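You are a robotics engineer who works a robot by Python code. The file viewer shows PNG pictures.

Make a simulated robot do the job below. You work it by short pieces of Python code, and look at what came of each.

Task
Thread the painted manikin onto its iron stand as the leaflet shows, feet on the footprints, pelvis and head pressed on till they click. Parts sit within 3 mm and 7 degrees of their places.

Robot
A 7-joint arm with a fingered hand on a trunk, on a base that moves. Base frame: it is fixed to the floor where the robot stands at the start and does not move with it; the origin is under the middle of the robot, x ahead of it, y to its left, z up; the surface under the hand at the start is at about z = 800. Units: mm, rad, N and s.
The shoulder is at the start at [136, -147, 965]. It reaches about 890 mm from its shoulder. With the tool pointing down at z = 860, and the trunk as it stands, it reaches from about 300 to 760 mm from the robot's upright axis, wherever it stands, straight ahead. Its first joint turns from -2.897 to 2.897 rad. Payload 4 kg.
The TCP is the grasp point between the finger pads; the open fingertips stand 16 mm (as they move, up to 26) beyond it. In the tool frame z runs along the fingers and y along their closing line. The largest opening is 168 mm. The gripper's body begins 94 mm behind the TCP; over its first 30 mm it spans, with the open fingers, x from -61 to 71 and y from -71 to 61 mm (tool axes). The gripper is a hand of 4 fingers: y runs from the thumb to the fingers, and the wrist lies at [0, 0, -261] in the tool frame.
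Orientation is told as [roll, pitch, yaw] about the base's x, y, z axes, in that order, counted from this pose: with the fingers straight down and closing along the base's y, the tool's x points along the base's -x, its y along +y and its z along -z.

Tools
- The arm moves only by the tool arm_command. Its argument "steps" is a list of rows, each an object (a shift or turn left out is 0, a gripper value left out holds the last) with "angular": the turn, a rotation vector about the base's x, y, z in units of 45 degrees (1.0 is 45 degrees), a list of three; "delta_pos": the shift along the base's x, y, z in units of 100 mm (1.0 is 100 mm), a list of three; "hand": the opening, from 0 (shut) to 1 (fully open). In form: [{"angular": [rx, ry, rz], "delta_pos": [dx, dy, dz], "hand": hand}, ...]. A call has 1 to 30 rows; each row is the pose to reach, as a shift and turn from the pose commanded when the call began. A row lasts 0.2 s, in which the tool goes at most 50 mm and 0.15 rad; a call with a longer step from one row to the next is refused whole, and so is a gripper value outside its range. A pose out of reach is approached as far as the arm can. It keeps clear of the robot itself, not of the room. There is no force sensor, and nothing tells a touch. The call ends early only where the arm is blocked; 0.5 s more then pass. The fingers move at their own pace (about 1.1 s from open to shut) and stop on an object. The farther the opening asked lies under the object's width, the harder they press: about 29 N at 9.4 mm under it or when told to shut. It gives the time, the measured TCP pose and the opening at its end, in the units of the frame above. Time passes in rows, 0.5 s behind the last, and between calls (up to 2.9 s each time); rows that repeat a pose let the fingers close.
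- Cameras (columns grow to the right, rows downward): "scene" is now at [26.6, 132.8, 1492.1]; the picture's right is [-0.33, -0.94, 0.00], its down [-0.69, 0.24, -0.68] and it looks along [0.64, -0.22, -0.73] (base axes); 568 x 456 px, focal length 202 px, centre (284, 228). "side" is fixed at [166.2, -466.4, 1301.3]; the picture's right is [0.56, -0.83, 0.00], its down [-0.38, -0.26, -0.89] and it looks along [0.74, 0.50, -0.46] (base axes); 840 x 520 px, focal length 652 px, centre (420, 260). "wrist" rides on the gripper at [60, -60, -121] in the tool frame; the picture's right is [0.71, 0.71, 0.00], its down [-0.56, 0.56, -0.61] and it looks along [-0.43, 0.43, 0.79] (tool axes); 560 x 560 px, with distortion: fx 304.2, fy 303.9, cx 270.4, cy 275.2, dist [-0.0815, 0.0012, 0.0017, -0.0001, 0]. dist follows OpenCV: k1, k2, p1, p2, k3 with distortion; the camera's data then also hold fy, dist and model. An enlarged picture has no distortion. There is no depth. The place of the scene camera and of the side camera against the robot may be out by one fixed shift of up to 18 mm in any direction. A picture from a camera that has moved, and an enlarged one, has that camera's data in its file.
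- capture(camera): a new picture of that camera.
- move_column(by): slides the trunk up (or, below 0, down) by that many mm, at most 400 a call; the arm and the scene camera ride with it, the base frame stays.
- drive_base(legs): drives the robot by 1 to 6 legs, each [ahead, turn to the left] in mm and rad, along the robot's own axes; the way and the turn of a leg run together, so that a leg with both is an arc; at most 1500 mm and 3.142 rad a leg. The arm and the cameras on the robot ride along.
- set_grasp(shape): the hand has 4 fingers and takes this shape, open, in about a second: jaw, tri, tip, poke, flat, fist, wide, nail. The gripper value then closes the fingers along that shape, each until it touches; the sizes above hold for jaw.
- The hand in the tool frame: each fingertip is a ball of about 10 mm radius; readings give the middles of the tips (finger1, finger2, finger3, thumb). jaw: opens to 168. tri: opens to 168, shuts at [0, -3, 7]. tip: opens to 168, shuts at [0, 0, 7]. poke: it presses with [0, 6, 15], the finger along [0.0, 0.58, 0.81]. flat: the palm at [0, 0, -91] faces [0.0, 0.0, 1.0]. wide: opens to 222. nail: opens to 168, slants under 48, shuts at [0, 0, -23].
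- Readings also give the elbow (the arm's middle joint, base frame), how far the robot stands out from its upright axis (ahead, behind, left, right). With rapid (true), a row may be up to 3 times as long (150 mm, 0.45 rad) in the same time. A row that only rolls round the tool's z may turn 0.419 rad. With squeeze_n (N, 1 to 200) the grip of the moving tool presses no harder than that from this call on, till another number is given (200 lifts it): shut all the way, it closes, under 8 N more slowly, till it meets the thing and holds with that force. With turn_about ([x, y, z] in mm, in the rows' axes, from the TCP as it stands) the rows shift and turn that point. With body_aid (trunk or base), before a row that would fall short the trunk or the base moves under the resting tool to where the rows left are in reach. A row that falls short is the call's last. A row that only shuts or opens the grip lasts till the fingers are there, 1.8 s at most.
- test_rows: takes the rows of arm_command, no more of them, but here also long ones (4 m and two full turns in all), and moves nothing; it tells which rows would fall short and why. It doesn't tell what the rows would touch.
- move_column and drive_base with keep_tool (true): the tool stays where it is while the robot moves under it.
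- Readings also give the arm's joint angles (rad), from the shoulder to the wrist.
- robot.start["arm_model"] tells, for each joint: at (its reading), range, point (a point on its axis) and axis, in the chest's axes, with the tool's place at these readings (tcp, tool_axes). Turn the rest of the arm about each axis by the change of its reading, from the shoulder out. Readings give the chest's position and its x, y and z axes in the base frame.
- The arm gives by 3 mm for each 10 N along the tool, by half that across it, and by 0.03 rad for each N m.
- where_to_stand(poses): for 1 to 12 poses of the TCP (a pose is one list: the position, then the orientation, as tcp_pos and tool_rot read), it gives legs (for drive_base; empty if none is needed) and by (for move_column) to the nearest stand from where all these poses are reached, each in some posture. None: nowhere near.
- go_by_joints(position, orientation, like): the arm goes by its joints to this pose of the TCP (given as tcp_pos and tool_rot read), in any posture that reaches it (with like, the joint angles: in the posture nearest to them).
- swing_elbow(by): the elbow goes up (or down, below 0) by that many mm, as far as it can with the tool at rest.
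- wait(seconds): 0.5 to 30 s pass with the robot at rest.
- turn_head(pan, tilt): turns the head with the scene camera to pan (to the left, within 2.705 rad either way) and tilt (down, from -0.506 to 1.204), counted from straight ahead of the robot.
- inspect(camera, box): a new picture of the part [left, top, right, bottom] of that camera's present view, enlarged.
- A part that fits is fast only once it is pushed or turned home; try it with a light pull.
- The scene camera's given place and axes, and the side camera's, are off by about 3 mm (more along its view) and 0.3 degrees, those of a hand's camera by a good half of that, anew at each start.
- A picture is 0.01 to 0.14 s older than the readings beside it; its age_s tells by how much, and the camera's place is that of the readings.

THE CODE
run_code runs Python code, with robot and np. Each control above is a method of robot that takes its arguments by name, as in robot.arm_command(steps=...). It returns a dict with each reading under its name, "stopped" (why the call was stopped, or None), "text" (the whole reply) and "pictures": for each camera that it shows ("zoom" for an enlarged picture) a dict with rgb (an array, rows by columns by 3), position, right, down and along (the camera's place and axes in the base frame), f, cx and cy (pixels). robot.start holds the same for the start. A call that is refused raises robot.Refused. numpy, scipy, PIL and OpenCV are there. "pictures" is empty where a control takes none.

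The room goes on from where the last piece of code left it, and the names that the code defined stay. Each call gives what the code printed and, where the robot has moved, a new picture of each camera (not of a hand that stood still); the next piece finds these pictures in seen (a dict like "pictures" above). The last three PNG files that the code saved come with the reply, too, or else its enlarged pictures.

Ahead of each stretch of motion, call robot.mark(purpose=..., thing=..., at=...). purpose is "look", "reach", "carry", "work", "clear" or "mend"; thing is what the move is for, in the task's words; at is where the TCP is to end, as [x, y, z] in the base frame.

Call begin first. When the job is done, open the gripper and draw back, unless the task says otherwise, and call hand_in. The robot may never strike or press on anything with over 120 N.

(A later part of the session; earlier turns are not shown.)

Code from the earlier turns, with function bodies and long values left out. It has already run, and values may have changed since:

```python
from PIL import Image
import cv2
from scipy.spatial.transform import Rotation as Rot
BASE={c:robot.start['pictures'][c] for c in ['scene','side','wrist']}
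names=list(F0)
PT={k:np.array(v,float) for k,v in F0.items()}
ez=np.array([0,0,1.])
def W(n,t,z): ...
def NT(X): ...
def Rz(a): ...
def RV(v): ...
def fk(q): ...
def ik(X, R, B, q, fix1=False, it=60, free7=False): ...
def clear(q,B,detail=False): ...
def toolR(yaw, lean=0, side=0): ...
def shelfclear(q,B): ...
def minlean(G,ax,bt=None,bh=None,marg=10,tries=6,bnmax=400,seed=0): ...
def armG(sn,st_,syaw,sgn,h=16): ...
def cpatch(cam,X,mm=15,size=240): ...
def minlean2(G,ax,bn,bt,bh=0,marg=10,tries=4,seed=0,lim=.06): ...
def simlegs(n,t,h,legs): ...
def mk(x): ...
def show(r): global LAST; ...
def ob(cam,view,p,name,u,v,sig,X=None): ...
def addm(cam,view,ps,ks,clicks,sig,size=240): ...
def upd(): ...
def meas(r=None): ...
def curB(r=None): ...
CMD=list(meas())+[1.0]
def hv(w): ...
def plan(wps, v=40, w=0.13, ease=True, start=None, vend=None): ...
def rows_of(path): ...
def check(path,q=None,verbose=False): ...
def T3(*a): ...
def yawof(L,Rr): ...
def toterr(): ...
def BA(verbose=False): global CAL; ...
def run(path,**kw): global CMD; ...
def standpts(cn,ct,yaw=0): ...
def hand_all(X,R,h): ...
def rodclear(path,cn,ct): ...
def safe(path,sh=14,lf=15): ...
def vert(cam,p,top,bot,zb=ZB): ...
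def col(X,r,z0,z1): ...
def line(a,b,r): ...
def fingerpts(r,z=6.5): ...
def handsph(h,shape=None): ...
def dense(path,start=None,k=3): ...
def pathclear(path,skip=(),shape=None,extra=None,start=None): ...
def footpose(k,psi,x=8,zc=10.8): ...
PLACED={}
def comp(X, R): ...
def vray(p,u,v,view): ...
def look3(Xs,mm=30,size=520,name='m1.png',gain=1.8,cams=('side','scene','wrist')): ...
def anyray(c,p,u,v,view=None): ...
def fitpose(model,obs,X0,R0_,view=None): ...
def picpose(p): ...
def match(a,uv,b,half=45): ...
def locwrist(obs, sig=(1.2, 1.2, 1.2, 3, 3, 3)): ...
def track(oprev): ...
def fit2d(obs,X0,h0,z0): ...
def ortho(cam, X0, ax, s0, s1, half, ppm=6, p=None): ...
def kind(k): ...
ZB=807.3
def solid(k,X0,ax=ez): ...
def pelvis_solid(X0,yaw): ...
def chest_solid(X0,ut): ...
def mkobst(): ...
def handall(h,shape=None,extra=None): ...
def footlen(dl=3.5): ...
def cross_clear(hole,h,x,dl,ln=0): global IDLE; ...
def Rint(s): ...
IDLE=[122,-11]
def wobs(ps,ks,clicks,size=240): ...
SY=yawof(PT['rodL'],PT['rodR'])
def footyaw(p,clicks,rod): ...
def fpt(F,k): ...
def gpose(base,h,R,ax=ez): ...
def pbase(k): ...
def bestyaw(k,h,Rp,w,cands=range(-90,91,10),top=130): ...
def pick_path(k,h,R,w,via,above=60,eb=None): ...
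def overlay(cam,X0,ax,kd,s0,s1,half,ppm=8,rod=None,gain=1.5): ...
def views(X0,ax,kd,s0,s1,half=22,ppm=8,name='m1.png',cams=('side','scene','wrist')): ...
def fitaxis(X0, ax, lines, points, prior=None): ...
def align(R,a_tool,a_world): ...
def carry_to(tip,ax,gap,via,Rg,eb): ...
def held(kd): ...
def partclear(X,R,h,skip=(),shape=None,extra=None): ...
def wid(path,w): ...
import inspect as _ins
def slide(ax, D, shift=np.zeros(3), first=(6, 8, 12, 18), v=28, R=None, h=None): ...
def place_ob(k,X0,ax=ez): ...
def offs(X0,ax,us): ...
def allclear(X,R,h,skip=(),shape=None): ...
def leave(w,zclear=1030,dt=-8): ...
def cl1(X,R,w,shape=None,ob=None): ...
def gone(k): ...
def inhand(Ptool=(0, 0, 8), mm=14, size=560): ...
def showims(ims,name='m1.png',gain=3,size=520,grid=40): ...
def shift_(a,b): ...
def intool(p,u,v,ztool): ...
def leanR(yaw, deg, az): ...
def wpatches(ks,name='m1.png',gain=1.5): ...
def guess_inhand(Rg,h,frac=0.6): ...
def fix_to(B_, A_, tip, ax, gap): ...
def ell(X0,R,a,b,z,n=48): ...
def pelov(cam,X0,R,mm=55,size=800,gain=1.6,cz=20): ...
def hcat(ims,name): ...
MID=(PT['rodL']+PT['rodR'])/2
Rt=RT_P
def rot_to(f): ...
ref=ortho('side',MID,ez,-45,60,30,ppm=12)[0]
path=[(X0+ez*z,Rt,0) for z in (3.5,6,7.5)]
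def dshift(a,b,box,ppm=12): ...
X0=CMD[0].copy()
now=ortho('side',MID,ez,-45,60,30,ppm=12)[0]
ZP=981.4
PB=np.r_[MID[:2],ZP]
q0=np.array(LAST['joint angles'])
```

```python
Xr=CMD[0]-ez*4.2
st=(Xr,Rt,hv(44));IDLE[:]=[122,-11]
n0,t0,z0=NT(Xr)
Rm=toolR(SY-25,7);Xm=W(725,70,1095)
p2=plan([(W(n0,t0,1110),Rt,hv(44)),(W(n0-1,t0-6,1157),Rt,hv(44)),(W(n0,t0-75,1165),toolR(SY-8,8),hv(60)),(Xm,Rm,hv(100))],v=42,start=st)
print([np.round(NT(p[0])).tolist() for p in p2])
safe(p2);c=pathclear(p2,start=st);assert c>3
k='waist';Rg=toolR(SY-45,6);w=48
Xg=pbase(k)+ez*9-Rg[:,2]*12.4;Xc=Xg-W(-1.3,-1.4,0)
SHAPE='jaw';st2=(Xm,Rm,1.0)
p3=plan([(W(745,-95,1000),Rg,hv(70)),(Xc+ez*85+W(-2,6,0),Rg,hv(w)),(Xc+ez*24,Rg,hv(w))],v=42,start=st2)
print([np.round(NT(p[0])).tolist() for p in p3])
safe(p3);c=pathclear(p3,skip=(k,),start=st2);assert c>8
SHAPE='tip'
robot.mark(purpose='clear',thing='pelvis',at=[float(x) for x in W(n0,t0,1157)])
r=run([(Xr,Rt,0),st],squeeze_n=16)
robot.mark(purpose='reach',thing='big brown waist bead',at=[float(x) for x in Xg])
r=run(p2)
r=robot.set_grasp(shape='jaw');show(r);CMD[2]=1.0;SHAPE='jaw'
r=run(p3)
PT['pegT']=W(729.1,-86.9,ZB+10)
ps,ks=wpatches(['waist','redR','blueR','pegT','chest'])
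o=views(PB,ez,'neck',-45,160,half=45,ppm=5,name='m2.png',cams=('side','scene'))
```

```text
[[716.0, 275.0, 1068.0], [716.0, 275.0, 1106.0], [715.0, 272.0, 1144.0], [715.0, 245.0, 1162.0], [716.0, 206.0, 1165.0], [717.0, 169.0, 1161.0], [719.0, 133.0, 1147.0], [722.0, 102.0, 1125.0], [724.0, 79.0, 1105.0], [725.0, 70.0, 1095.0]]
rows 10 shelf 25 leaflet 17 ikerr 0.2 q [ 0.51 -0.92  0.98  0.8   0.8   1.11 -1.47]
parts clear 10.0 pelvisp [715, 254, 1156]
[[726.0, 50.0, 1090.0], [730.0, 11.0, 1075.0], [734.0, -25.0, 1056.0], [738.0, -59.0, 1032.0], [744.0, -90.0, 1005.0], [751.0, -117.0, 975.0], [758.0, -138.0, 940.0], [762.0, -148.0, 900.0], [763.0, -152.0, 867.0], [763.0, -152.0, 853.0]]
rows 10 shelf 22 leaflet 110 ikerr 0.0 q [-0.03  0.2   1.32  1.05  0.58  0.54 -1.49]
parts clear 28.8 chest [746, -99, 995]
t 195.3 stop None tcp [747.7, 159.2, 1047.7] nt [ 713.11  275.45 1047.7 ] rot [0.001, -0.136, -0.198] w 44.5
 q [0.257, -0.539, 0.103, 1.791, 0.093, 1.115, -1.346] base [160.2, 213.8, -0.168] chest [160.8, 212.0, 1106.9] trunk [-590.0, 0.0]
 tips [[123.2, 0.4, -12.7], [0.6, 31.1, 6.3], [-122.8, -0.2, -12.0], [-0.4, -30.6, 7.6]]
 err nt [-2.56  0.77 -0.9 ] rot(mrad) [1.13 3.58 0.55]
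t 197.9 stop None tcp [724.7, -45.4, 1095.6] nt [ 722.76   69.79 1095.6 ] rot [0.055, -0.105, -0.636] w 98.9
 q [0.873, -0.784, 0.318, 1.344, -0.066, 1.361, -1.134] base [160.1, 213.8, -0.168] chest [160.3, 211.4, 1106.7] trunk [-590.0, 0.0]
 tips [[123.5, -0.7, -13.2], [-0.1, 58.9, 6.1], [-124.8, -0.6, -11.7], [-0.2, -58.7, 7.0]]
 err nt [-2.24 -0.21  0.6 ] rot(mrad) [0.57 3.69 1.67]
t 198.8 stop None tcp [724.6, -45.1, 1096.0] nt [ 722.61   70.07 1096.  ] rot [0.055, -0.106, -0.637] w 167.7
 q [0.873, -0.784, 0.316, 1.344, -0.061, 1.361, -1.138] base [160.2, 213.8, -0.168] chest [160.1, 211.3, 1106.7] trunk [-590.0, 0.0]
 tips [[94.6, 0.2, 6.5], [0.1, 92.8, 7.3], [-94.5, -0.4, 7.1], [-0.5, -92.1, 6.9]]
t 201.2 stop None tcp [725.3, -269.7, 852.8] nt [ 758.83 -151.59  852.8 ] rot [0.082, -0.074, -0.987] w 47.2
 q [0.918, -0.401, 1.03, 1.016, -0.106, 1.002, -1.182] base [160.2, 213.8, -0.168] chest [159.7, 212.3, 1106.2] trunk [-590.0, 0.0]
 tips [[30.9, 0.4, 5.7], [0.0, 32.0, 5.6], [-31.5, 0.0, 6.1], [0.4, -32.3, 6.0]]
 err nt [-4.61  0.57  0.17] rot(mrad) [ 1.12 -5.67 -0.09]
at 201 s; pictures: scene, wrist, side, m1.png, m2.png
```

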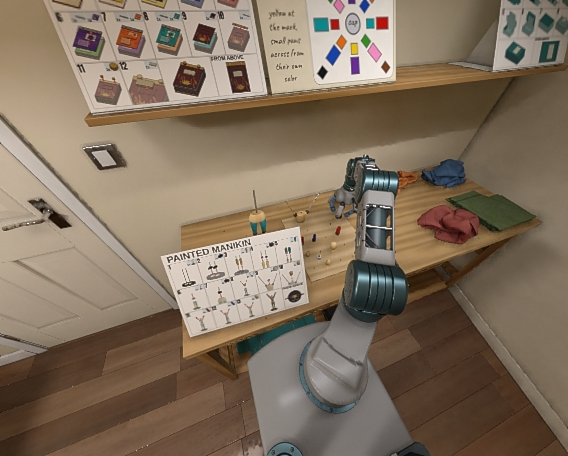

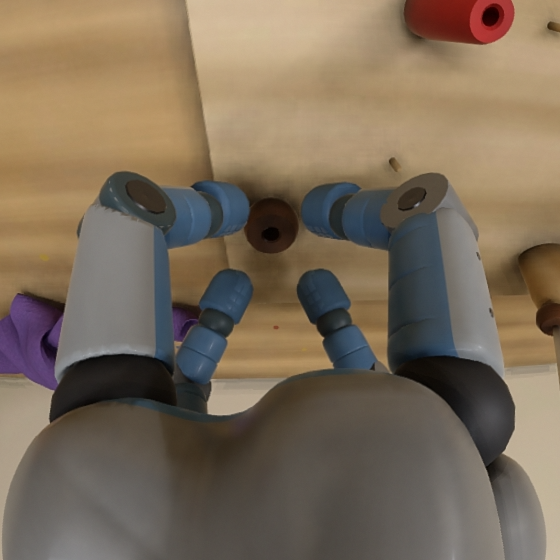

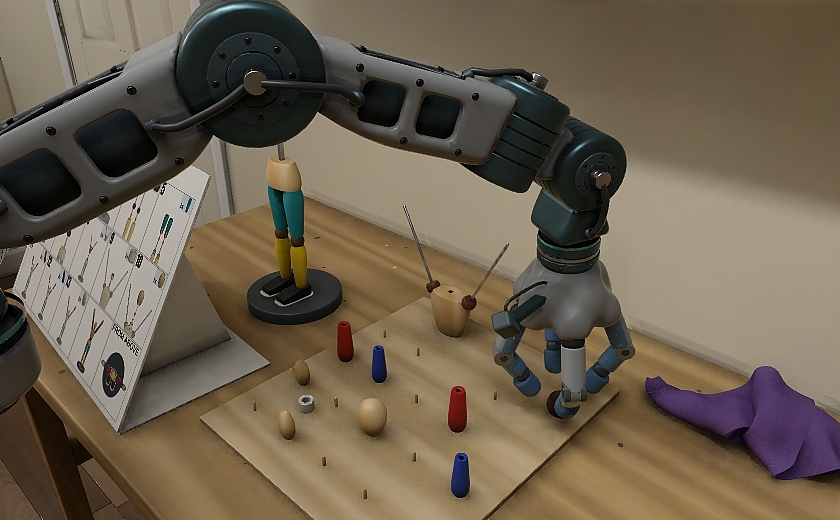

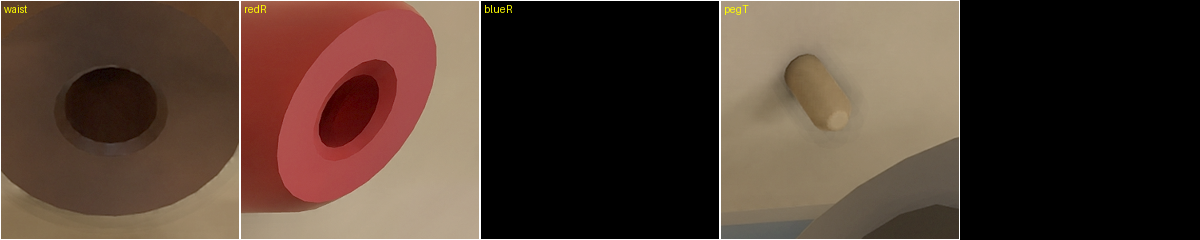

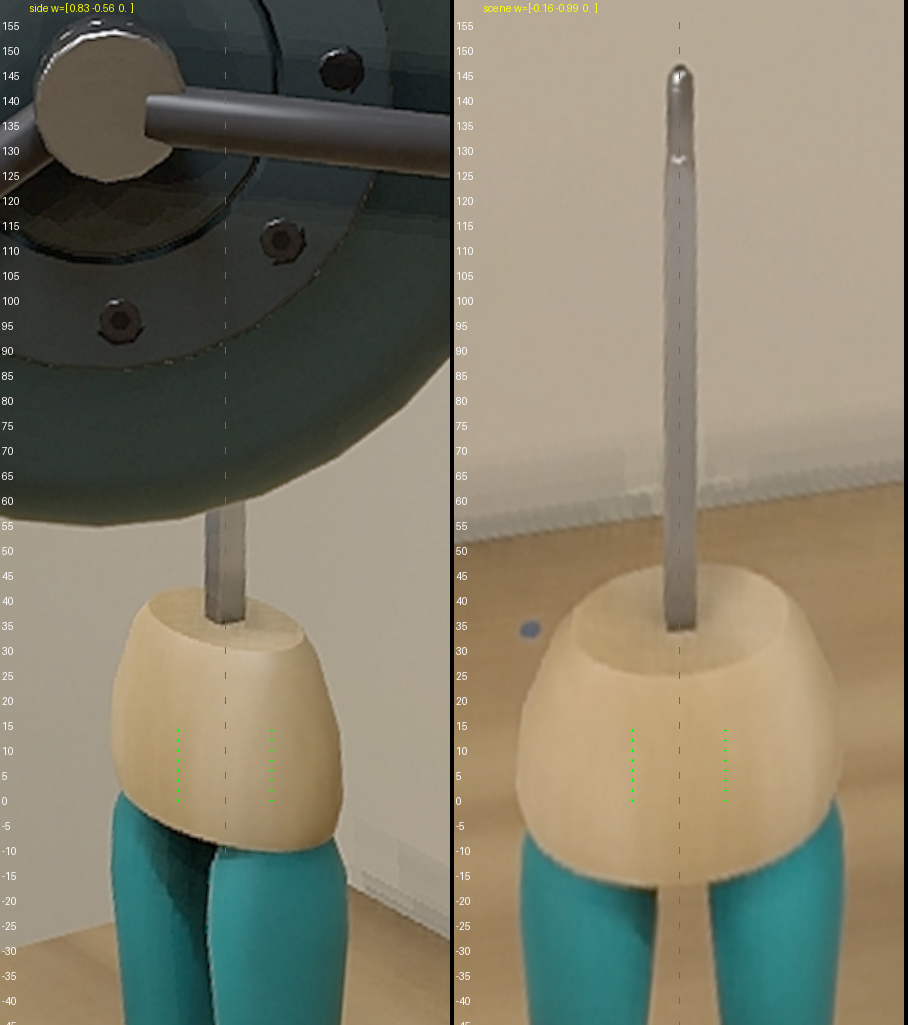

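```python
used=set()
for nm,f in list(globals().items()):
    if _ins.isfunction(f) and f.__globals__ is globals():
        def names(c):
            s=set(c.co_names)
            for k_ in c.co_consts:
                if hasattr(k_,'co_names'): s|=names(k_)
            return s
        used|={n for n in names(f.__code__) if n in globals() and not callable(globals()[n]) and not _ins.ismodule(globals()[n])}
print(sorted(used))
print(robot.start['arm_model'])
```

```text
['AA', 'AP', 'BASE', 'BODYS', 'BOUT', 'CAL', 'CAMR', 'CAMT', 'CMD', 'CZ', 'D', 'EB', 'FH', 'FM', 'GONE', 'HA', 'HANDP', 'HB', 'HP0', 'IDLE', 'LAST', 'LB0', 'LH', 'LN', 'LOG', 'LU', 'LV', 'N', 'OBS', 'OBST', 'PELM', 'PELY', 'PLACED', 'POSE', 'PROF', 'PT', 'R0', 'RAD', 'RNG', 'R_', 'Rg', 'Rt', 'Rtt', 'SAMEXY', 'SAMEZ', 'SHAPE', 'SHN', 'SHZ', 'SY', 'T', 'TA', 'TC', 'TERR', 'TOBS', 'TP', 'TSIG', 'TT', 'VOFF', 'VSIG', 'WS', 'YW', 'ZB', 'ZS', 'allob', 'ez', 'h0', 'own', 'pc', 'q0', 'qs', 'r_', 'robot', 'robot_xyh', 'seen', 'x']
{'at': [1.0938, -0.99658, -0.20281, 1.7743, -0.5887, 1.5701, -1.07949], 'range': [[-2.86234, 2.86234], [-2.35619, 2.35619], [-1.46608, 2.05949], [0.03491, 2.56563], [-1.46608, 1.46608], [-2.00713, 2.00713], [-3.00197, 3.00197]], 'point': [[60.0, 0.0, -159.7], [136.2, -147.4, -79.7], [136.2, -147.4, 0.1], [118.7, -145.7, 264.2], [329.2, -166.3, 300.0], [395.3, -131.0, 299.9], [395.3, -130.9, 229.9]], 'axis': [[0.0, 0.0, -1.0], [0.0, 0.0, -1.0], [0.0972, 0.9953, 0.0], [0.0972, 0.9953, 0.0], [-0.0008, 0.0001, -1.0], [-0.4718, 0.8817, 0.0004], [-0.0001, 0.0004, -1.0]], 'slides': [False, False, False, False, False, False, False], 'tcp': [395.2, -130.8, 39.2], 'tool_axes': [[-1.0, -0.0001, 0.0001], [-0.0001, 1.0, 0.0004], [-0.0001, 0.0004, -1.0]]}
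at 201 s; pictures: none, as the robot has not moved
```

```python
q0=np.array(robot.start['arm_model']['at']);Q0=q0.copy()
_src=_ins.getsource(fk).replace('q0[i]','Q0[i]');exec(_src)
B=curB();Xf,Rf,_,_=fk(np.array(LAST['joint angles']));print(Rz(B[2])@Xf+[B[0],B[1],B[3]],LAST['tcp_pos'])
qq=np.array([0.257,-0.539,0.103,1.791,0.093,1.115,-1.346]);check(p2+p3,qq)
for z in (1100,1155,1190,1205):
    for ln in (4,6,8,10):
        R=toolR(SY-45,ln);X=np.r_[MID[:2],z]-R[:,2]*9+ez*(-9)
        q,e=ik(X,R,curB(),qq);print(z,ln,round(e,1),clear(q,curB()),q)
Xw,Rw,x,e=locwrist(wobs(ps,ks,dict(waist=(111,110),redR=(357,110),pegT=(836,120))))
print(NT(Xw),NT(Xw-CMD[0]),np.round(x,1),e);print(NT(Xg-Xw))
```

```text
[ 725.2  -269.19  852.32] [725.3, -269.7, 852.8]
rows 20 min shelf (23, 'j6') min leaflet (78, 'l1') max ik err 0.2 q end [ 0.93 -0.43  1.06  0.95 -0.1   1.03 -1.18]
1100 4 0.0 (19, 'j6', 79, 'l1') [ 0.16 -0.39  0.12  1.58  0.07  1.37 -0.61]
1100 6 0.0 (29, 'j6', 79, 'l1') [ 0.17 -0.41  0.09  1.62  0.1   1.33 -0.61]
1100 8 0.2 (39, 'j6', 79, 'l1') [ 0.17 -0.42  0.06  1.67  0.12  1.28 -0.62]
1100 10 0.0 (48, 'j6', 79, 'l1') [ 0.17 -0.44  0.02  1.71  0.13  1.24 -0.62]
1155 4 0.2 (22, 'brk', 86, 'l1') [-0.28  0.24  0.13  1.38  0.16  1.56 -0.87]
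1155 6 0.2 (29, 'hand', 78, 'l1') [-0.   -0.22  0.1   1.42  0.4   1.52 -0.93]
1155 8 0.1 (35, 'hand', 78, 'l1') [ 0.08 -0.34  0.06  1.47  0.34  1.47 -0.84]
1155 10 0.0 (42, 'hand', 78, 'l1') [ 0.11 -0.38  0.03  1.51  0.31  1.42 -0.8 ]
1190 4 0.0 (18, 'hand', 78, 'l1') [ 0.01 -0.14  0.16  1.22 -0.07  1.69 -0.56]
1190 6 0.1 (25, 'hand', 79, 'l1') [-0.03 -0.07  0.11  1.28 -0.12  1.65 -0.54]
1190 8 0.1 (29, 'hand', 81, 'l1') [-0.15  0.11  0.07  1.33 -0.13  1.6  -0.59]
1190 10 0.1 (33, 'hand', 87, 'l1') [-0.29  0.26  0.05  1.37  0.12  1.55 -0.85]
1205 4 0.1 (12, 'hand', 78, 'l1') [-0.01 -0.12  0.18  1.14 -0.04  1.76 -0.59]
1205 6 0.0 (16, 'hand', 78, 'l1') [-0.03 -0.09  0.13  1.2  -0.08  1.71 -0.57]
1205 8 0.0 (20, 'hand', 79, 'l1') [-0.07 -0.02  0.09  1.26 -0.12  1.66 -0.56]
1205 10 0.2 (21, 'hand', 81, 'l1') [-0.15  0.1   0.05  1.31 -0.13  1.61 -0.59]
[ 758.76 -151.42  852.23] [-4.68  0.75 -0.4 ] [ 0.9  0.7  0.1 -2.5  1.1  2.2] [1.57 0.67 2.19]
[  3.38  -2.15 -23.6 ]
at 201 s; pictures: none, as the robot has not moved
```

```python
d=Xg-Xw;d[:2]*=0.85
Xc=CMD[0]+d-ez*0.3
p2=[(CMD[0]+d*[1,1,.35],Rg,hv(w)),(CMD[0]+d*[1,1,.78],Rg,hv(44)),(Xc,Rg,hv(41))]
r=run(p2,squeeze_n=8)
X0=CMD[0].copy()
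r=run([(X0,Rg,0),(X0,Rg,0),(X0-ez*2,Rg,0),(X0-ez*3.5,Rg,0)],squeeze_n=3)
def inhand2(): return robot.inspect(camera='wrist',box=[236,214,316,294])['pictures']['zoom']
IH=[inhand2()['rgb']];showims(IH,size=480)
```

```text
t 202.4 stop None tcp [728.5, -273.4, 828.1] nt [ 762.57 -154.74  828.1 ] rot [0.083, -0.074, -0.987] w 42.8
 q [0.899, -0.377, 1.094, 0.977, -0.103, 0.974, -1.192] base [160.2, 213.8, -0.168] chest [159.6, 212.5, 1106.2] trunk [-590.0, 0.0]
 tips [[27.1, -0.6, 6.1], [-0.6, 26.8, 6.5], [-28.1, 0.1, 5.1], [-0.2, -29.2, 5.0]]
 err nt [-3.73 -0.75 -0.63] rot(mrad) [ 1.8  -6.41 -0.02]
t 204.0 stop None tcp [728.9, -272.5, 828.5] nt [ 762.82 -153.79  828.5 ] rot [0.082, -0.074, -0.989] w 31.5
 q [0.897, -0.375, 1.1, 0.972, -0.101, 0.974, -1.192] base [160.2, 213.8, -0.168] chest [159.2, 212.7, 1106.3] trunk [-590.0, 0.0]
 tips [[22.6, 0.0, 6.6], [-0.4, 21.3, 6.5], [-24.6, -0.2, 6.5], [-0.1, -25.1, 6.6]]
 err nt [-3.48  0.2   3.27] rot(mrad) [ 1.12 -5.67 -2.09]
at 204 s; pictures: scene, wrist, side, m1.png
```

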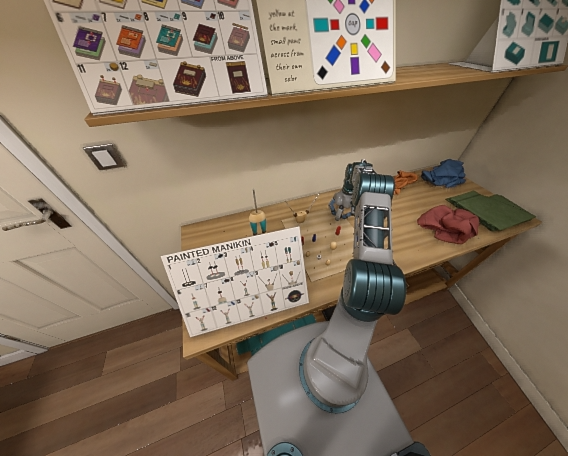

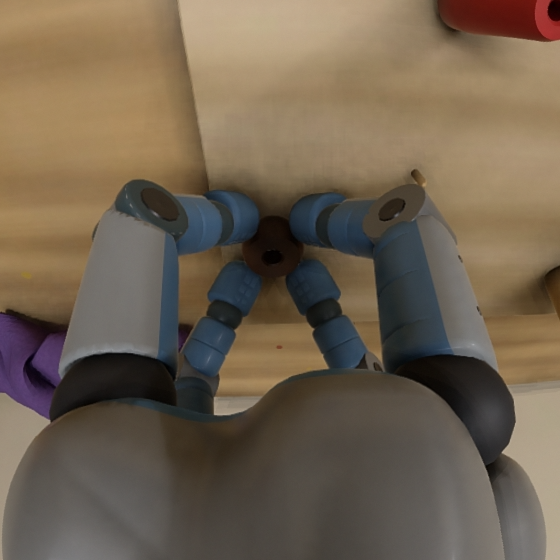

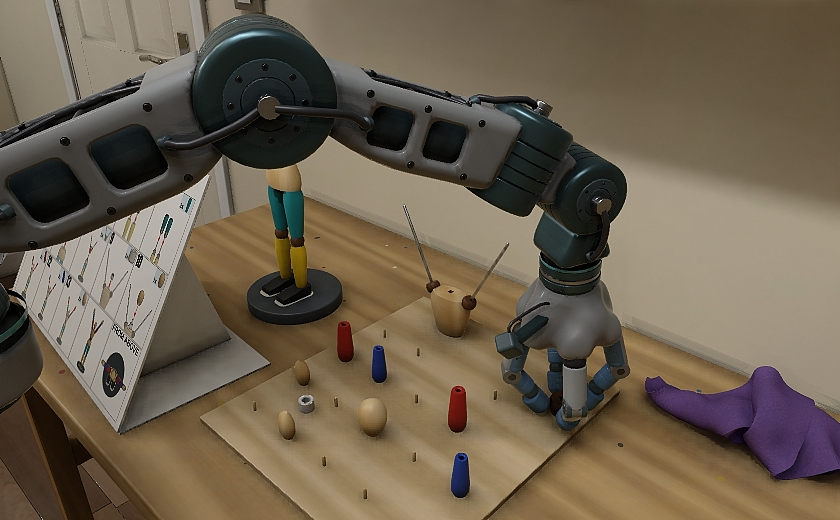

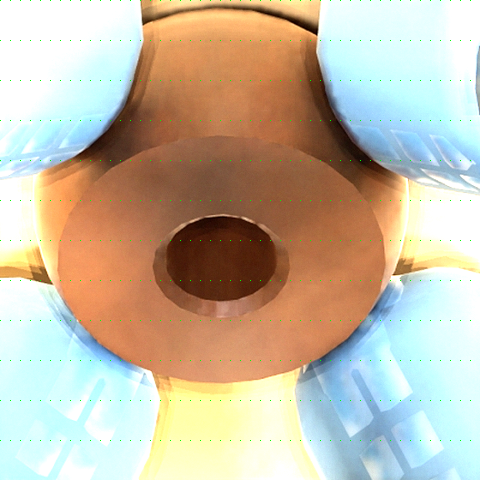

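```python
gone('waist')
robot.mark(purpose='carry',thing='big brown waist bead',at=[float(x) for x in PT['tipS']+ez*28])
X0=CMD[0].copy()
r=run([(X0+ez*z,Rg,0) for z in (3,8,17,31,45)])
pz=inhand2();IH.append(pz['rgb']);showims(IH,size=480)
Xp_,Rp_=picpose(BASE['wrist']);o=views(Xp_+Rp_[:,2]*12.4-ez*9,ez,'waist',-15,35,half=26,ppm=8,name='m2.png')
```

```text
t 205.4 stop None tcp [730.2, -272.4, 868.1] nt [ 764.09 -153.48  868.1 ] rot [0.079, -0.066, -0.987] w 31.1
 q [0.885, -0.358, 1.025, 0.962, -0.115, 1.065, -1.18] base [160.2, 213.8, -0.168] chest [159.8, 212.4, 1106.2] trunk [-590.0, 0.0]
 tips [[22.6, 0.0, 6.6], [-0.4, 21.3, 6.5], [-24.6, -0.2, 6.5], [-0.1, -25.1, 6.6]]
 err nt [-2.21  0.51 -2.13] rot(mrad) [ 4.99  1.94 -0.32]
at 205 s; pictures: scene, wrist, side, m1.png, m2.png
```

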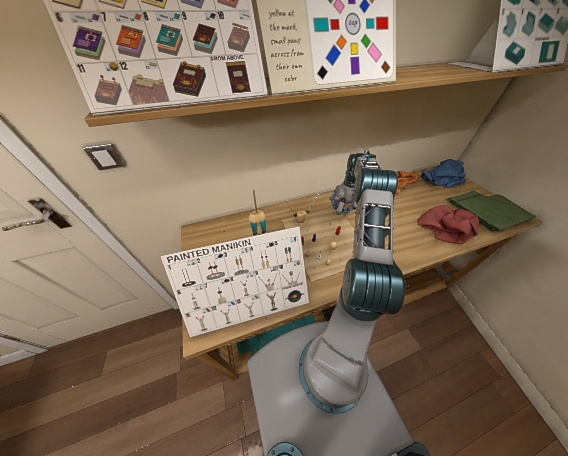

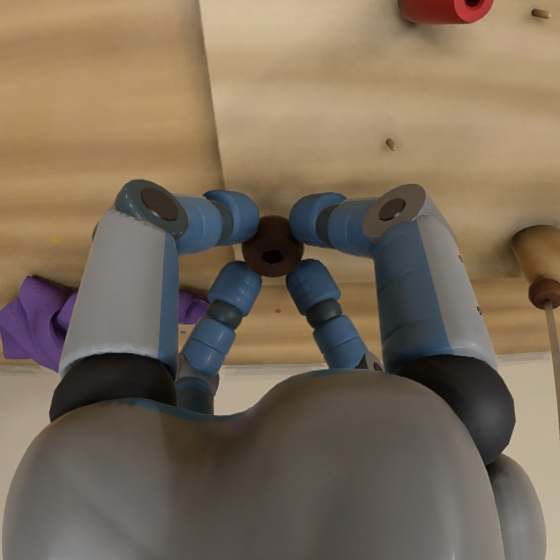

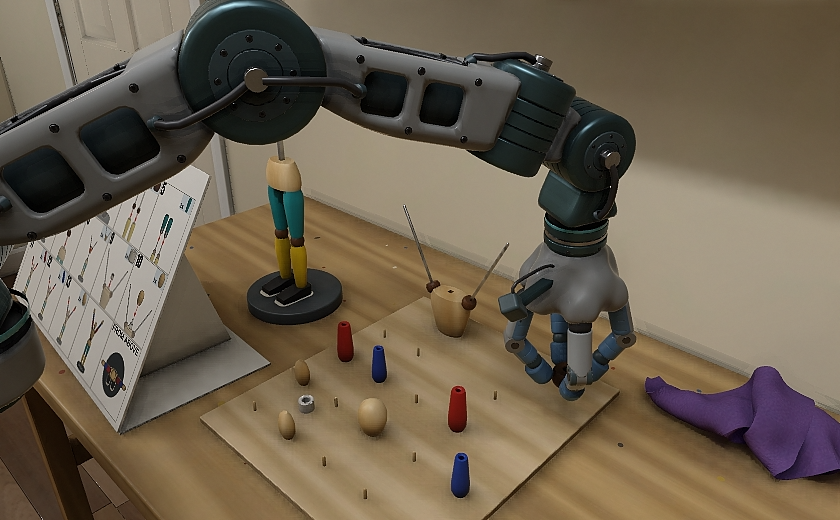

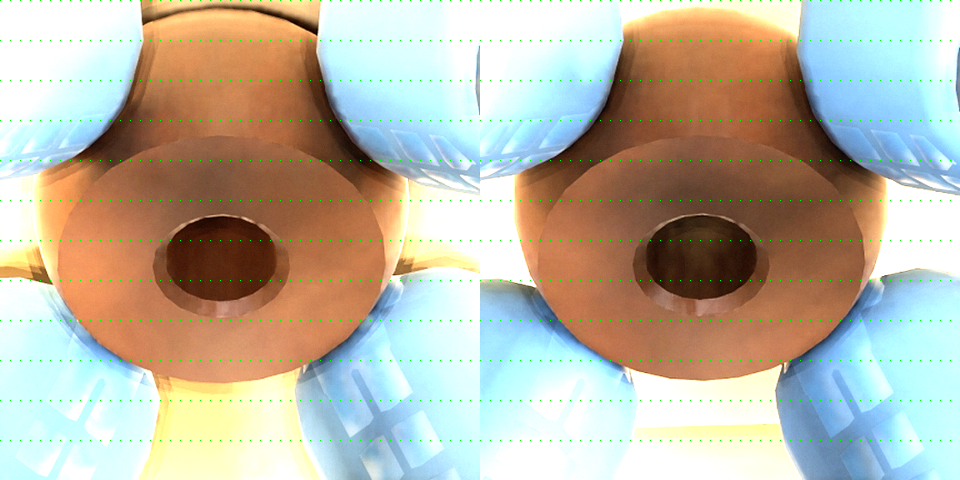

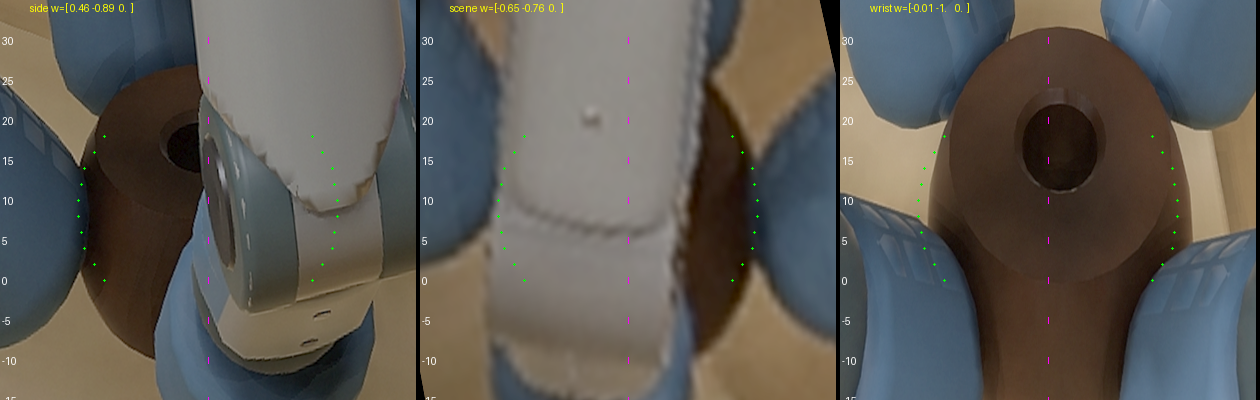

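```python
sc=pz['rgb'].shape[0]/480;top=intool(pz,221*sc,264*sc,3.4);HA=Rg.T@ez;HB=top-18*HA;print(top,HB)
Rt=Rg;Xt=PT['tipS']+ez*7-Rt@HB;Xc=Xt-W(-1.5,0.5,-0.5)
n0,t0,z0=NT(Xc);X0=CMD[0].copy()
wps=[(X0+ez*40+W(-8,6,0),Rg,0),(W(722,-70,1020),Rg,0),(W(708,60,1125),Rt,0),(W(n0-4,t0-100,z0+9),Rt,0),(W(n0-1,t0-26,z0+7),Rt,0),(Xc,Rt,0)]
p2=plan(wps,v=36)
print([np.round(NT(p[0])).tolist() for p in p2])
safe(p2,sh=20);c=pathclear(wid(p2[:-1],30),extra=held('waist')*[1,1,1,.6],start=(X0,Rg,hv(30)));assert c>2
r=run(p2)
IH.append(inhand2()['rgb']);showims(IH[1:],size=400)
o=views(PT['tipS'],ez,'waist',-30,45,half=26,ppm=9,name='m2.png')
```

```text
[-1.46 -0.45  3.4 ] [-0.19 -1.84 21.3 ]
[[763.0, -152.0, 887.0], [756.0, -145.0, 920.0], [746.0, -130.0, 950.0], [736.0, -110.0, 976.0], [727.0, -88.0, 1001.0], [721.0, -64.0, 1026.0], [717.0, -40.0, 1050.0], [713.0, -15.0, 1074.0], [710.0, 12.0, 1095.0], [708.0, 41.0, 1114.0], [708.0, 71.0, 1131.0], [709.0, 103.0, 1146.0], [711.0, 135.0, 1158.0], [712.0, 169.0, 1165.0], [714.0, 203.0, 1165.0], [715.0, 238.0, 1164.0], [716.0, 265.0, 1160.0], [716.0, 277.0, 1156.0]]
rows 18 shelf 22 leaflet 93 ikerr 0.2 q [ 0.51 -0.73  0.31  1.13 -0.65  1.61  0.12]
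parts clear 7.7 pelvisp [716, 265, 1160]
t 209.5 stop None tcp [749.9, 158.8, 1155.9] nt [ 715.35  275.4  1155.9 ] rot [0.078, -0.067, -0.989] w 29.6
 q [0.648, -0.944, 0.374, 1.044, -0.456, 1.63, -0.007] base [160.2, 213.8, -0.168] chest [159.4, 211.9, 1105.6] trunk [-590.0, 0.0]
 tips [[22.6, 0.0, 6.6], [-0.4, 21.3, 6.5], [-24.6, -0.2, 6.5], [-0.9, -24.8, 7.4]]
 err nt [-1.12 -1.31 -0.31] rot(mrad) [ 3.58  2.   -2.38]
at 209 s; pictures: scene, wrist, side, m1.png, m2.png
```

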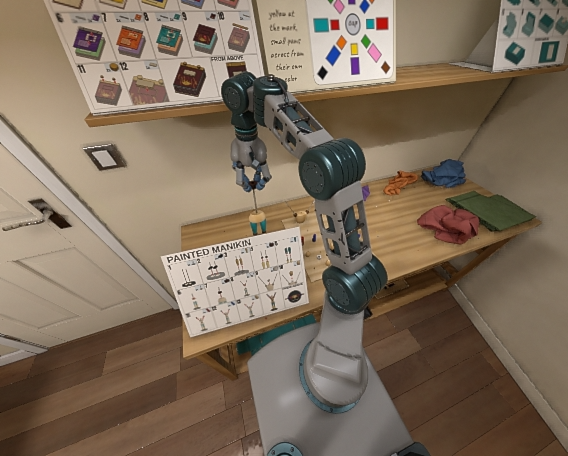

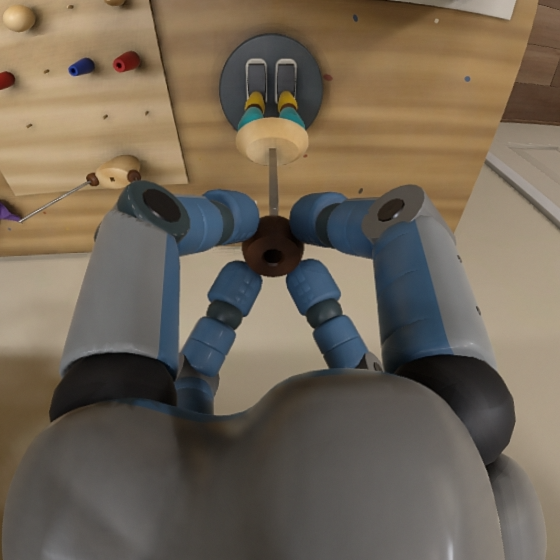

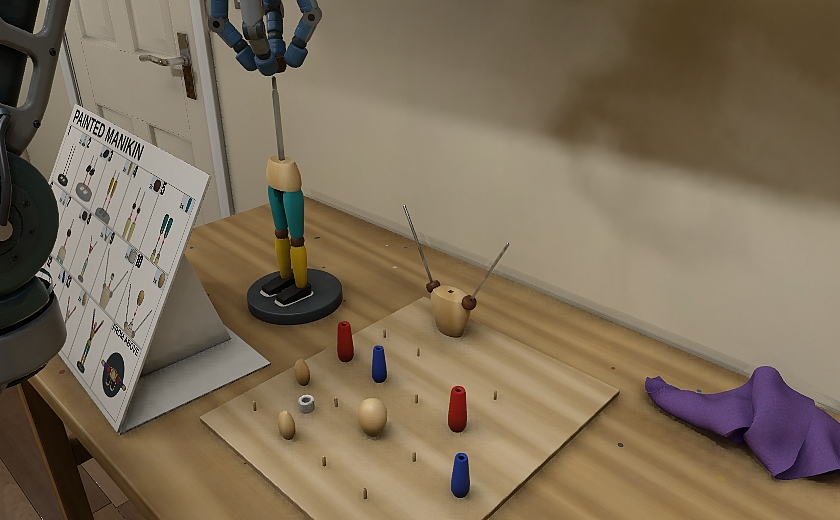

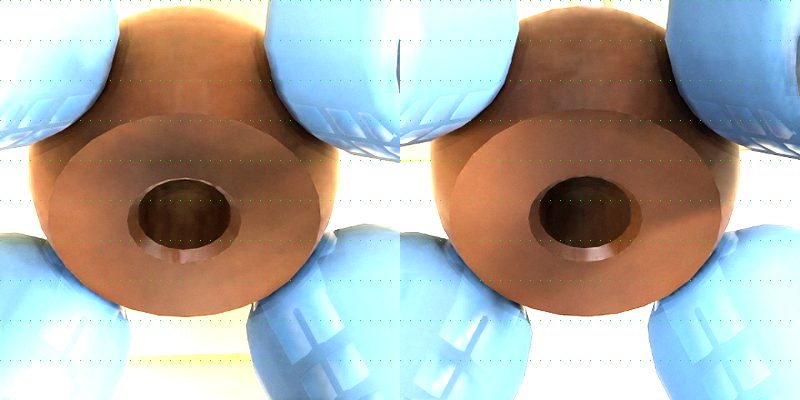

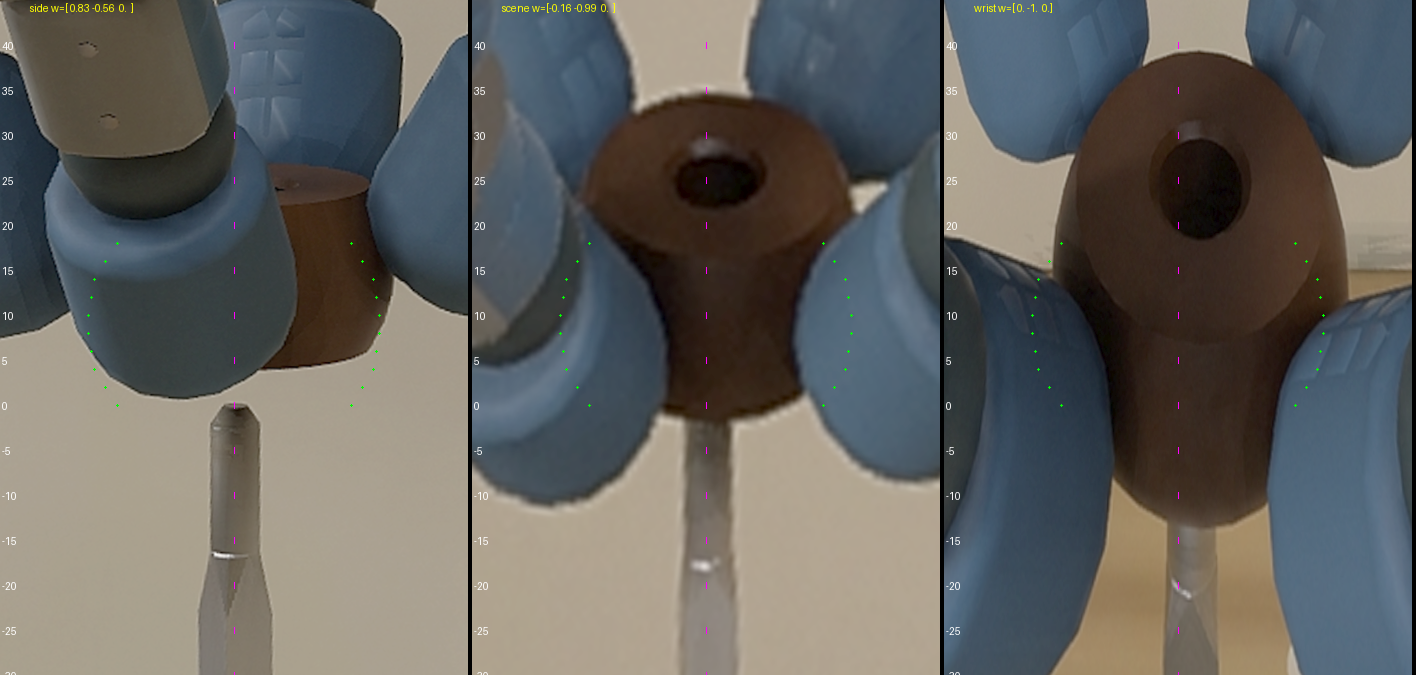

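```python
d=offs(PT['tipS'],ez,dict(side=1.2,scene=1.2,wrist=1.0))
path=slide(ez,CMD[0][2]-1051,-0.8*d,first=(6,9,10,12),v=26)
safe(path,sh=18)
robot.mark(purpose='carry',thing='waist bead onto the spine',at=[float(x) for x in path[-1][0]])
r=run(path)
o=views(PB,ez,'waist',15,150,half=35,ppm=6,name='m2.png')
Xch=np.r_[PT['chest'][:2],ZB]
P=look3(Xch+ez*75,105,800,'m3.png',cams=('side','scene'),gain=1.5)
```

```text
offset nt [ 0.6  -1.23  0.  ] res [-0.01 -0.07  0.12  0.  ]
rows 8 shelf 13 leaflet 88 ikerr 0.1 q [ 1.14 -1.45  0.89  0.56 -0.93  1.61  0.48]
Traceback (most recent call last):
  File "code170", line 3, in <module>
    safe(path,sh=18)
    ~~~~^^^^^^^^^^^^
  File "code44", line 13, in safe
    assert ms>=sh and ml>=lf and me<3,'unsafe'
           ^^^^^^^^^^^^^^^^^^^^^^^^^^
AssertionError: unsafe
at 209 s; pictures: none, as the robot has not moved
```

```python
qn=np.array(LAST['joint angles']);print(clear(qn,curB()),LAST['elbow'])
check(path,verbose=True)
def family(X,R,qs_,q1s):
    out=[];q=qs_.copy()
    for a in q1s:
        q=q.copy();q[0]=a;q,e=ik(X,R,curB(),q,fix1=True);out.append((a,round(e,1),clear(q,curB()),q.round(2)))
    return out
for Xq in (CMD[0],path[3][0],path[-1][0]):
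    print(NT(Xq))
    for o_ in family(Xq,Rt,qn,[.7,.6,.5,.4,.3,.2,.1,0]): print('  ',o_)
```

```text
(22, 'j6', 110, 'l1') [458.7, 99.6, 1337.1]
[ 715.98  277.7  1150.21] [ 0.68 -0.98  0.41  1.01 -0.52  1.63  0.06] (19, 'j6', 115, 'l1', np.float64(0.1))
[ 715.98  277.7  1141.21] [ 0.74 -1.04  0.45  0.97 -0.6   1.62  0.14] (17, 'j6', 122, 'l1', np.float64(0.0))
[ 715.98  277.7  1131.21] [ 0.8  -1.1   0.51  0.93 -0.66  1.62  0.2 ] (13, 'j6', 131, 'l1', np.float64(0.0))
[ 715.98  277.7  1119.21] [ 0.87 -1.17  0.57  0.87 -0.73  1.62  0.27] (13, 'j6', 134, 'fing', np.float64(0.0))
[ 715.98  277.7  1099.72] [ 0.97 -1.27  0.67  0.77 -0.81  1.61  0.35] (14, 'j6', 123, 'fing', np.float64(0.0))
[ 715.98  277.7  1080.23] [ 1.05 -1.36  0.76  0.69 -0.86  1.61  0.41] (17, 'j6', 114, 'fing', np.float64(0.0))
[ 715.98  277.7  1060.74] [ 1.11 -1.42  0.85  0.6  -0.91  1.61  0.46] (24, 'j6', 97, 'hand', np.float64(0.0))
[ 715.98  277.7  1051.  ] [ 1.14 -1.45  0.89  0.56 -0.93  1.61  0.48] (29, 'j6', 88, 'hand', np.float64(0.0))
rows 8 min shelf (13, 'j6') min leaflet (88, 'hand') max ik err 0.1 q end [ 1.14 -1.45  0.89  0.56 -0.93  1.61  0.48]
[ 716.46  276.71 1156.21]
   (0.7, np.float64(0.1), (23, 'j6', 117, 'l1'), array([ 0.7 , -1.02,  0.41,  0.99, -0.41,  1.65, -0.03]))
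   (0.6, np.float64(0.1), (22, 'j6', 105, 'l1'), array([ 0.6 , -0.88,  0.35,  1.07, -0.52,  1.63,  0.04]))
   (0.5, np.float64(0.1), (22, 'j6', 94, 'l1'), array([ 0.5 , -0.73,  0.31,  1.13, -0.64,  1.61,  0.11]))
   (0.4, np.float64(0.0), (21, 'j6', 87, 'l1'), array([ 0.4 , -0.57,  0.28,  1.17, -0.76,  1.59,  0.18]))
   (0.3, np.float64(0.0), (21, 'j6', 83, 'l1'), array([ 0.3 , -0.42,  0.26,  1.2 , -0.86,  1.59,  0.22]))
   (0.2, np.float64(0.1), (21, 'j6', 79, 'l1'), array([ 0.2 , -0.26,  0.24,  1.22, -0.95,  1.58,  0.25]))
   (0.1, np.float64(0.1), (21, 'j6', 78, 'l1'), array([ 0.1 , -0.11,  0.22,  1.24, -1.  ,  1.57,  0.25]))
   (0, np.float64(0.1), (21, 'j6', 78, 'l1'), array([ 0.  ,  0.04,  0.21,  1.26, -1.02,  1.56,  0.22]))
[ 715.98  277.7  1119.21]
   (0.7, np.float64(0.1), (16, 'j6', 117, 'l1'), array([ 0.7 , -0.93,  0.52,  0.93, -1.08,  1.6 ,  0.55]))
   (0.6, np.float64(0.1), (19, 'j6', 105, 'l1'), array([ 0.6 , -0.79,  0.51,  0.95, -1.26,  1.59,  0.69]))
   (0.5, np.float64(0.1), (22, 'j6', 94, 'l1'), array([ 0.5 , -0.65,  0.5 ,  0.97, -1.42,  1.59,  0.81]))
   (0.4, np.float64(4.1), (17, 'j6', 87, 'l1'), array([ 0.4 , -0.52,  0.46,  1.01, -1.44,  1.58,  0.79]))
   (0.3, np.float64(8.0), (13, 'j6', 83, 'l1'), array([ 0.3 , -0.37,  0.43,  1.05, -1.44,  1.58,  0.75]))
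   (0.2, np.float64(11.0), (9, 'j6', 79, 'l1'), array([ 0.2 , -0.23,  0.41,  1.09, -1.44,  1.57,  0.71]))
   (0.1, np.float64(13.0), (6, 'j6', 78, 'l1'), array([ 0.1 , -0.08,  0.39,  1.11, -1.44,  1.57,  0.66]))
   (0, np.float64(14.2), (4, 'j6', 78, 'l1'), array([ 0.  ,  0.07,  0.37,  1.13, -1.44,  1.56,  0.61]))
[ 715.98  277.7  1051.  ]
   (0.7, np.float64(20.0), (6, 'j5', 106, 'hand'), array([ 0.7 , -0.92,  0.76,  0.75, -1.44,  1.6 ,  0.9 ]))
   (0.6, np.float64(27.7), (-2, 'j5', 105, 'l1'), array([ 0.6 , -0.79,  0.72,  0.81, -1.44,  1.59,  0.87]))
   (0.5, np.float64(34.5), (-7, 'j5', 94, 'l1'), array([ 0.5 , -0.66,  0.68,  0.87, -1.44,  1.59,  0.84]))
   (0.4, np.float64(40.3), (-8, 'j5', 87, 'l1'), array([ 0.4 , -0.53,  0.65,  0.91, -1.44,  1.59,  0.81]))
   (0.3, np.float64(45.2), (-8, 'j6', 83, 'l1'), array([ 0.3 , -0.39,  0.62,  0.96, -1.44,  1.58,  0.77]))
   (0.2, np.float64(48.9), (-10, 'j6', 79, 'l1'), array([ 0.2 , -0.24,  0.59,  0.99, -1.44,  1.58,  0.72]))
   (0.1, np.float64(51.6), (-11, 'j6', 78, 'l1'), array([ 0.1 , -0.1 ,  0.57,  1.02, -1.44,  1.57,  0.67]))
   (0, np.float64(53.2), (-10, 'j6', 78, 'l1'), array([ 0.  ,  0.05,  0.56,  1.04, -1.44,  1.57,  0.62]))
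at 209 s; pictures: none, as the robot has not moved
```

```python
def sim(path,q=None,sub=4,start=None):
    B=curB();q=np.array(LAST['joint angles']) if q is None else q.copy();out=[];X0,R0_=(start or CMD)[:2]
    for X,R,h in path:
        rv=Rot.from_matrix(R@R0_.T).as_rotvec()
        for s in range(1,sub+1):
            q,e=ik(X0+(X-X0)*s/sub,RV(rv*s/sub)@R0_,B,q);c=clear(q,B);out.append((c[0],c[1],e,q.copy()))
        X0,R0_=X,R
    return out
def summ(o,sub=4):
    Q=np.array([x[3] for x in o]);m=min(o,key=lambda x:x[0])
    return 'shelf %d %s err %.1f maxstep %.2f q5 [%.2f %.2f] qend %s'%(m[0],m[1],max(x[2] for x in o),np.abs(Q[sub:]-Q[:-sub]).max(),Q[:,4].min(),Q[:,4].max(),Q[-1].round(2))
def spin(path,dyaw,nrows,ctr,ax=ez):
    out=[]
    for i,(X,R,h) in enumerate(path):
        Q=RV(ax*np.radians(dyaw)*min(1,(i+1)/nrows));v=X-ctr;out.append((ctr+Q@v,Q@R,h))
    return out
ctr=PT['tipS']+W(1.5,-0.5,0)*0+ (CMD[0]-0.8*d+Rt@HB-PT['tipS'])*[1,1,0]
for dy in (0,10,14,18,22,26,30):
    for nr in (3,4):
        print(dy,nr,summ(sim(spin(path,dy,nr,ctr))))
```

```text
0 3 shelf 13 j6 err 0.2 maxstep 0.10 q5 [-0.91 -0.48] qend [ 1.15 -1.46  0.89  0.56 -0.91  1.61  0.46]
0 4 shelf 13 j6 err 0.2 maxstep 0.10 q5 [-0.91 -0.48] qend [ 1.15 -1.46  0.89  0.56 -0.91  1.61  0.46]
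10 3 shelf 13 j6 err 0.2 maxstep 0.12 q5 [-0.89 -0.47] qend [ 1.16 -1.46  0.88  0.58 -0.89  1.59  0.26]
10 4 shelf 13 j6 err 0.2 maxstep 0.12 q5 [-0.91 -0.47] qend [ 1.16 -1.46  0.88  0.58 -0.91  1.59  0.27]
14 3 shelf 12 j6 err 0.2 maxstep 0.13 q5 [-0.88 -0.47] qend [ 1.17 -1.47  0.87  0.59 -0.88  1.58  0.17]
14 4 shelf 12 j6 err 0.2 maxstep 0.13 q5 [-0.90 -0.47] qend [ 1.16 -1.46  0.87  0.59 -0.9   1.58  0.19]
18 3 shelf 12 j6 err 0.2 maxstep 0.14 q5 [-0.86 -0.47] qend [ 1.17 -1.47  0.87  0.6  -0.86  1.57  0.08]
18 4 shelf 12 j6 err 0.2 maxstep 0.14 q5 [-0.89 -0.47] qend [ 1.16 -1.46  0.87  0.6  -0.89  1.57  0.11]
22 3 shelf 11 j6 err 0.2 maxstep 0.15 q5 [-0.83 -0.47] qend [ 1.18 -1.48  0.86  0.62 -0.83  1.56 -0.02]
22 4 shelf 11 j6 err 0.2 maxstep 0.15 q5 [-0.88 -0.47] qend [ 1.16 -1.45  0.86  0.62 -0.88  1.56  0.02]
26 3 shelf 10 j6 err 0.2 maxstep 0.17 q5 [-0.78 -0.47] qend [ 1.19 -1.48  0.85  0.64 -0.78  1.55 -0.13]
26 4 shelf 10 j6 err 0.2 maxstep 0.16 q5 [-0.86 -0.47] qend [ 1.16 -1.45  0.85  0.63 -0.86  1.55 -0.07]
30 3 shelf 9 j6 err 0.2 maxstep 0.19 q5 [-0.71 -0.47] qend [ 1.2  -1.5   0.84  0.66 -0.71  1.53 -0.27]
30 4 shelf 9 j6 err 0.2 maxstep 0.18 q5 [-0.83 -0.47] qend [ 1.17 -1.45  0.84  0.65 -0.83  1.54 -0.16]
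at 209 s; pictures: none, as the robot has not moved
```

```python
def nullwalk(X,R,q,sgn,n=60,step=.06):
    B=curB();out=[];prev=None;q=q.copy()
    for i in range(n):
        x,r_,P_,A_=fk(q);J=np.vstack([np.cross(A_,x-P_).T,A_.T*300]);v=np.linalg.svd(J)[2][-1]
        if prev is None: v=v*sgn*np.sign(v[4])
        elif v@prev<0: v=-v
        prev=v;q,e=ik(X,R,B,q+v*step)
        if e>1: break
        out.append((q.copy(),fk(q)[2][3][2]+B[3],clear(q,B)))
    return out
for sg in (1,-1):
    o_=nullwalk(CMD[0],Rt,qn,sg)
    for q,ezz,c in o_[::5]: print(sg,q.round(2),round(ezz,1),c)
print(fk(qn)[2][3][2]+curB()[3])
```

```text
1 [ 0.67 -0.98  0.39  1.01 -0.44  1.64 -0.02] 1334.1 (23, 'j6', 113, 'l1')
1 [ 0.79 -1.14  0.48  0.89 -0.31  1.69 -0.1 ] 1322.0 (24, 'j6', 129, 'l1')
1 [ 0.9  -1.28  0.59  0.71 -0.21  1.75 -0.17] 1304.4 (25, 'j6', 144, 'l1')
1 [ 0.98 -1.38  0.71  0.5  -0.15  1.84 -0.21] 1281.4 (26, 'j6', 156, 'l1')
1 [ 1.01 -1.42  0.84  0.27 -0.11  1.94 -0.25] 1254.7 (27, 'j6', 147, 'elb')
1 [ 1.01 -1.42  0.87  0.2  -0.1   1.98 -0.26] 1246.5 (27, 'j6', 138, 'elb')
1 [ 1.01 -1.42  0.87  0.2  -0.1   1.98 -0.26] 1246.5 (27, 'j6', 138, 'elb')
1 [ 1.01 -1.42  0.87  0.2  -0.1   1.98 -0.26] 1246.5 (27, 'j6', 138, 'elb')
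1 [ 1.01 -1.42  0.87  0.2  -0.1   1.98 -0.26] 1246.5 (27, 'j6', 138, 'elb')
1 [ 1.01 -1.42  0.87  0.2  -0.1   1.98 -0.26] 1246.5 (27, 'j6', 138, 'elb')
1 [ 1.01 -1.42  0.87  0.2  -0.1   1.98 -0.26] 1246.5 (27, 'j6', 138, 'elb')
1 [ 1.01 -1.42  0.87  0.2  -0.1   1.98 -0.26] 1246.5 (27, 'j6', 138, 'elb')
-1 [ 0.62 -0.91  0.37  1.05 -0.49  1.63  0.02] 1337.6 (23, 'j6', 107, 'l1')
-1 [ 0.5  -0.73  0.31  1.13 -0.65  1.61  0.11] 1344.3 (22, 'j6', 94, 'l1')
-1 [ 0.37 -0.53  0.27  1.18 -0.79  1.59  0.19] 1348.6 (21, 'j6', 86, 'l1')
-1 [ 0.23 -0.31  0.24  1.22 -0.92  1.58  0.24] 1351.7 (21, 'j6', 80, 'l1')
-1 [ 0.07 -0.07  0.22  1.25 -1.01  1.57  0.24] 1353.7 (21, 'j6', 78, 'l1')
-1 [-0.08  0.17  0.2   1.27 -1.01  1.56  0.17] 1355.1 (22, 'j6', 79, 'l1')
-1 [-0.23  0.36  0.19  1.29 -0.92  1.55  0.02] 1356.2 (22, 'j6', 84, 'l1')
-1 [-0.33  0.49  0.18  1.31 -0.76  1.54 -0.16] 1357.3 (25, 'j6', 89, 'l1')
-1 [-0.39  0.54  0.16  1.33 -0.55  1.54 -0.36] 1358.8 (27, 'hand', 92, 'l1')
-1 [-0.39  0.5   0.14  1.37 -0.33  1.53 -0.54] 1360.6 (27, 'hand', 92, 'l1')
-1 [-0.33  0.37  0.11  1.4  -0.11  1.53 -0.68] 1362.4 (27, 'hand', 89, 'l1')
-1 [-0.24  0.19  0.09  1.42  0.08  1.52 -0.79] 1363.6 (27, 'hand', 84, 'l1')
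1336.6589579403221
at 209 s; pictures: none, as the robot has not moved
```

```python
def spin2(dy,zs,fr):
    out=[]
    for z,f in zip(zs,fr):
        Q=RV(ez*np.radians(dy)*f);v=CMD[0]-0.8*d-ctr;out.append((ctr+Q@v-ez*z,Q@Rt,0))
    return out
Dz=CMD[0][2]-1051
for dy in (-20,-10,14,17,20,23,26,30):
    pth=spin2(dy,[1,2,4,10,19,30,45,65,85,100,Dz],[.35,.7,1,1,1,1,1,1,1,1,1])
    o_=sim(pth);print(dy,summ(o_),'q after turn',o_[11][3].round(2))
```

```text
-20 shelf 11 j6 err 0.2 maxstep 0.16 q5 [-0.92 -0.47] qend [ 1.11 -1.44  0.9   0.54 -0.92  1.65  0.83] q after turn [ 0.72 -1.05  0.47  0.9  -0.52  1.7   0.43]
-10 shelf 12 j6 err 0.1 maxstep 0.09 q5 [-0.93 -0.47] qend [ 1.13 -1.45  0.9   0.55 -0.93  1.63  0.66] q after turn [ 0.7  -1.02  0.44  0.95 -0.52  1.67  0.25]
14 shelf 12 j6 err 0.2 maxstep 0.12 q5 [-0.81 -0.41] qend [ 1.19 -1.5   0.88  0.58 -0.81  1.58  0.11] q after turn [ 0.58 -0.85  0.31  1.15 -0.41  1.58 -0.32]
17 shelf 12 j6 err 0.2 maxstep 0.16 q5 [-0.73 -0.34] qend [ 1.21 -1.53  0.87  0.59 -0.73  1.57 -0.01] q after turn [ 0.52 -0.79  0.27  1.21 -0.34  1.56 -0.45]
20 shelf 21 j6 err 0.3 maxstep 0.48 q5 [-0.56 -0.04] qend [ 0.24 -0.46  0.13  1.74 -0.04  1.16 -0.85] q after turn [ 0.24 -0.36  0.17  1.34 -0.56  1.52 -0.43]
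23 shelf 23 j6 err 0.3 maxstep 0.46 q5 [-0.46 0.25] qend [ 1.3  -1.74  0.86  0.61  0.25  1.56 -0.96] q after turn [ 0.68 -1.06  0.35  1.09  0.12  1.59 -0.89]
26 shelf 23 j6 err 0.2 maxstep 0.51 q5 [-0.46 0.41] qend [ 1.29 -1.75  0.88  0.59  0.41  1.57 -1.16] q after turn [ 0.72 -1.11  0.38  1.05  0.18  1.61 -0.99]
30 shelf 23 j6 err 0.2 maxstep 0.57 q5 [-0.46 0.51] qend [ 1.27 -1.75  0.89  0.56  0.51  1.58 -1.32] q after turn [ 0.75 -1.17  0.42  0.99  0.23  1.63 -1.1 ]
at 209 s; pictures: none, as the robot has not moved
```

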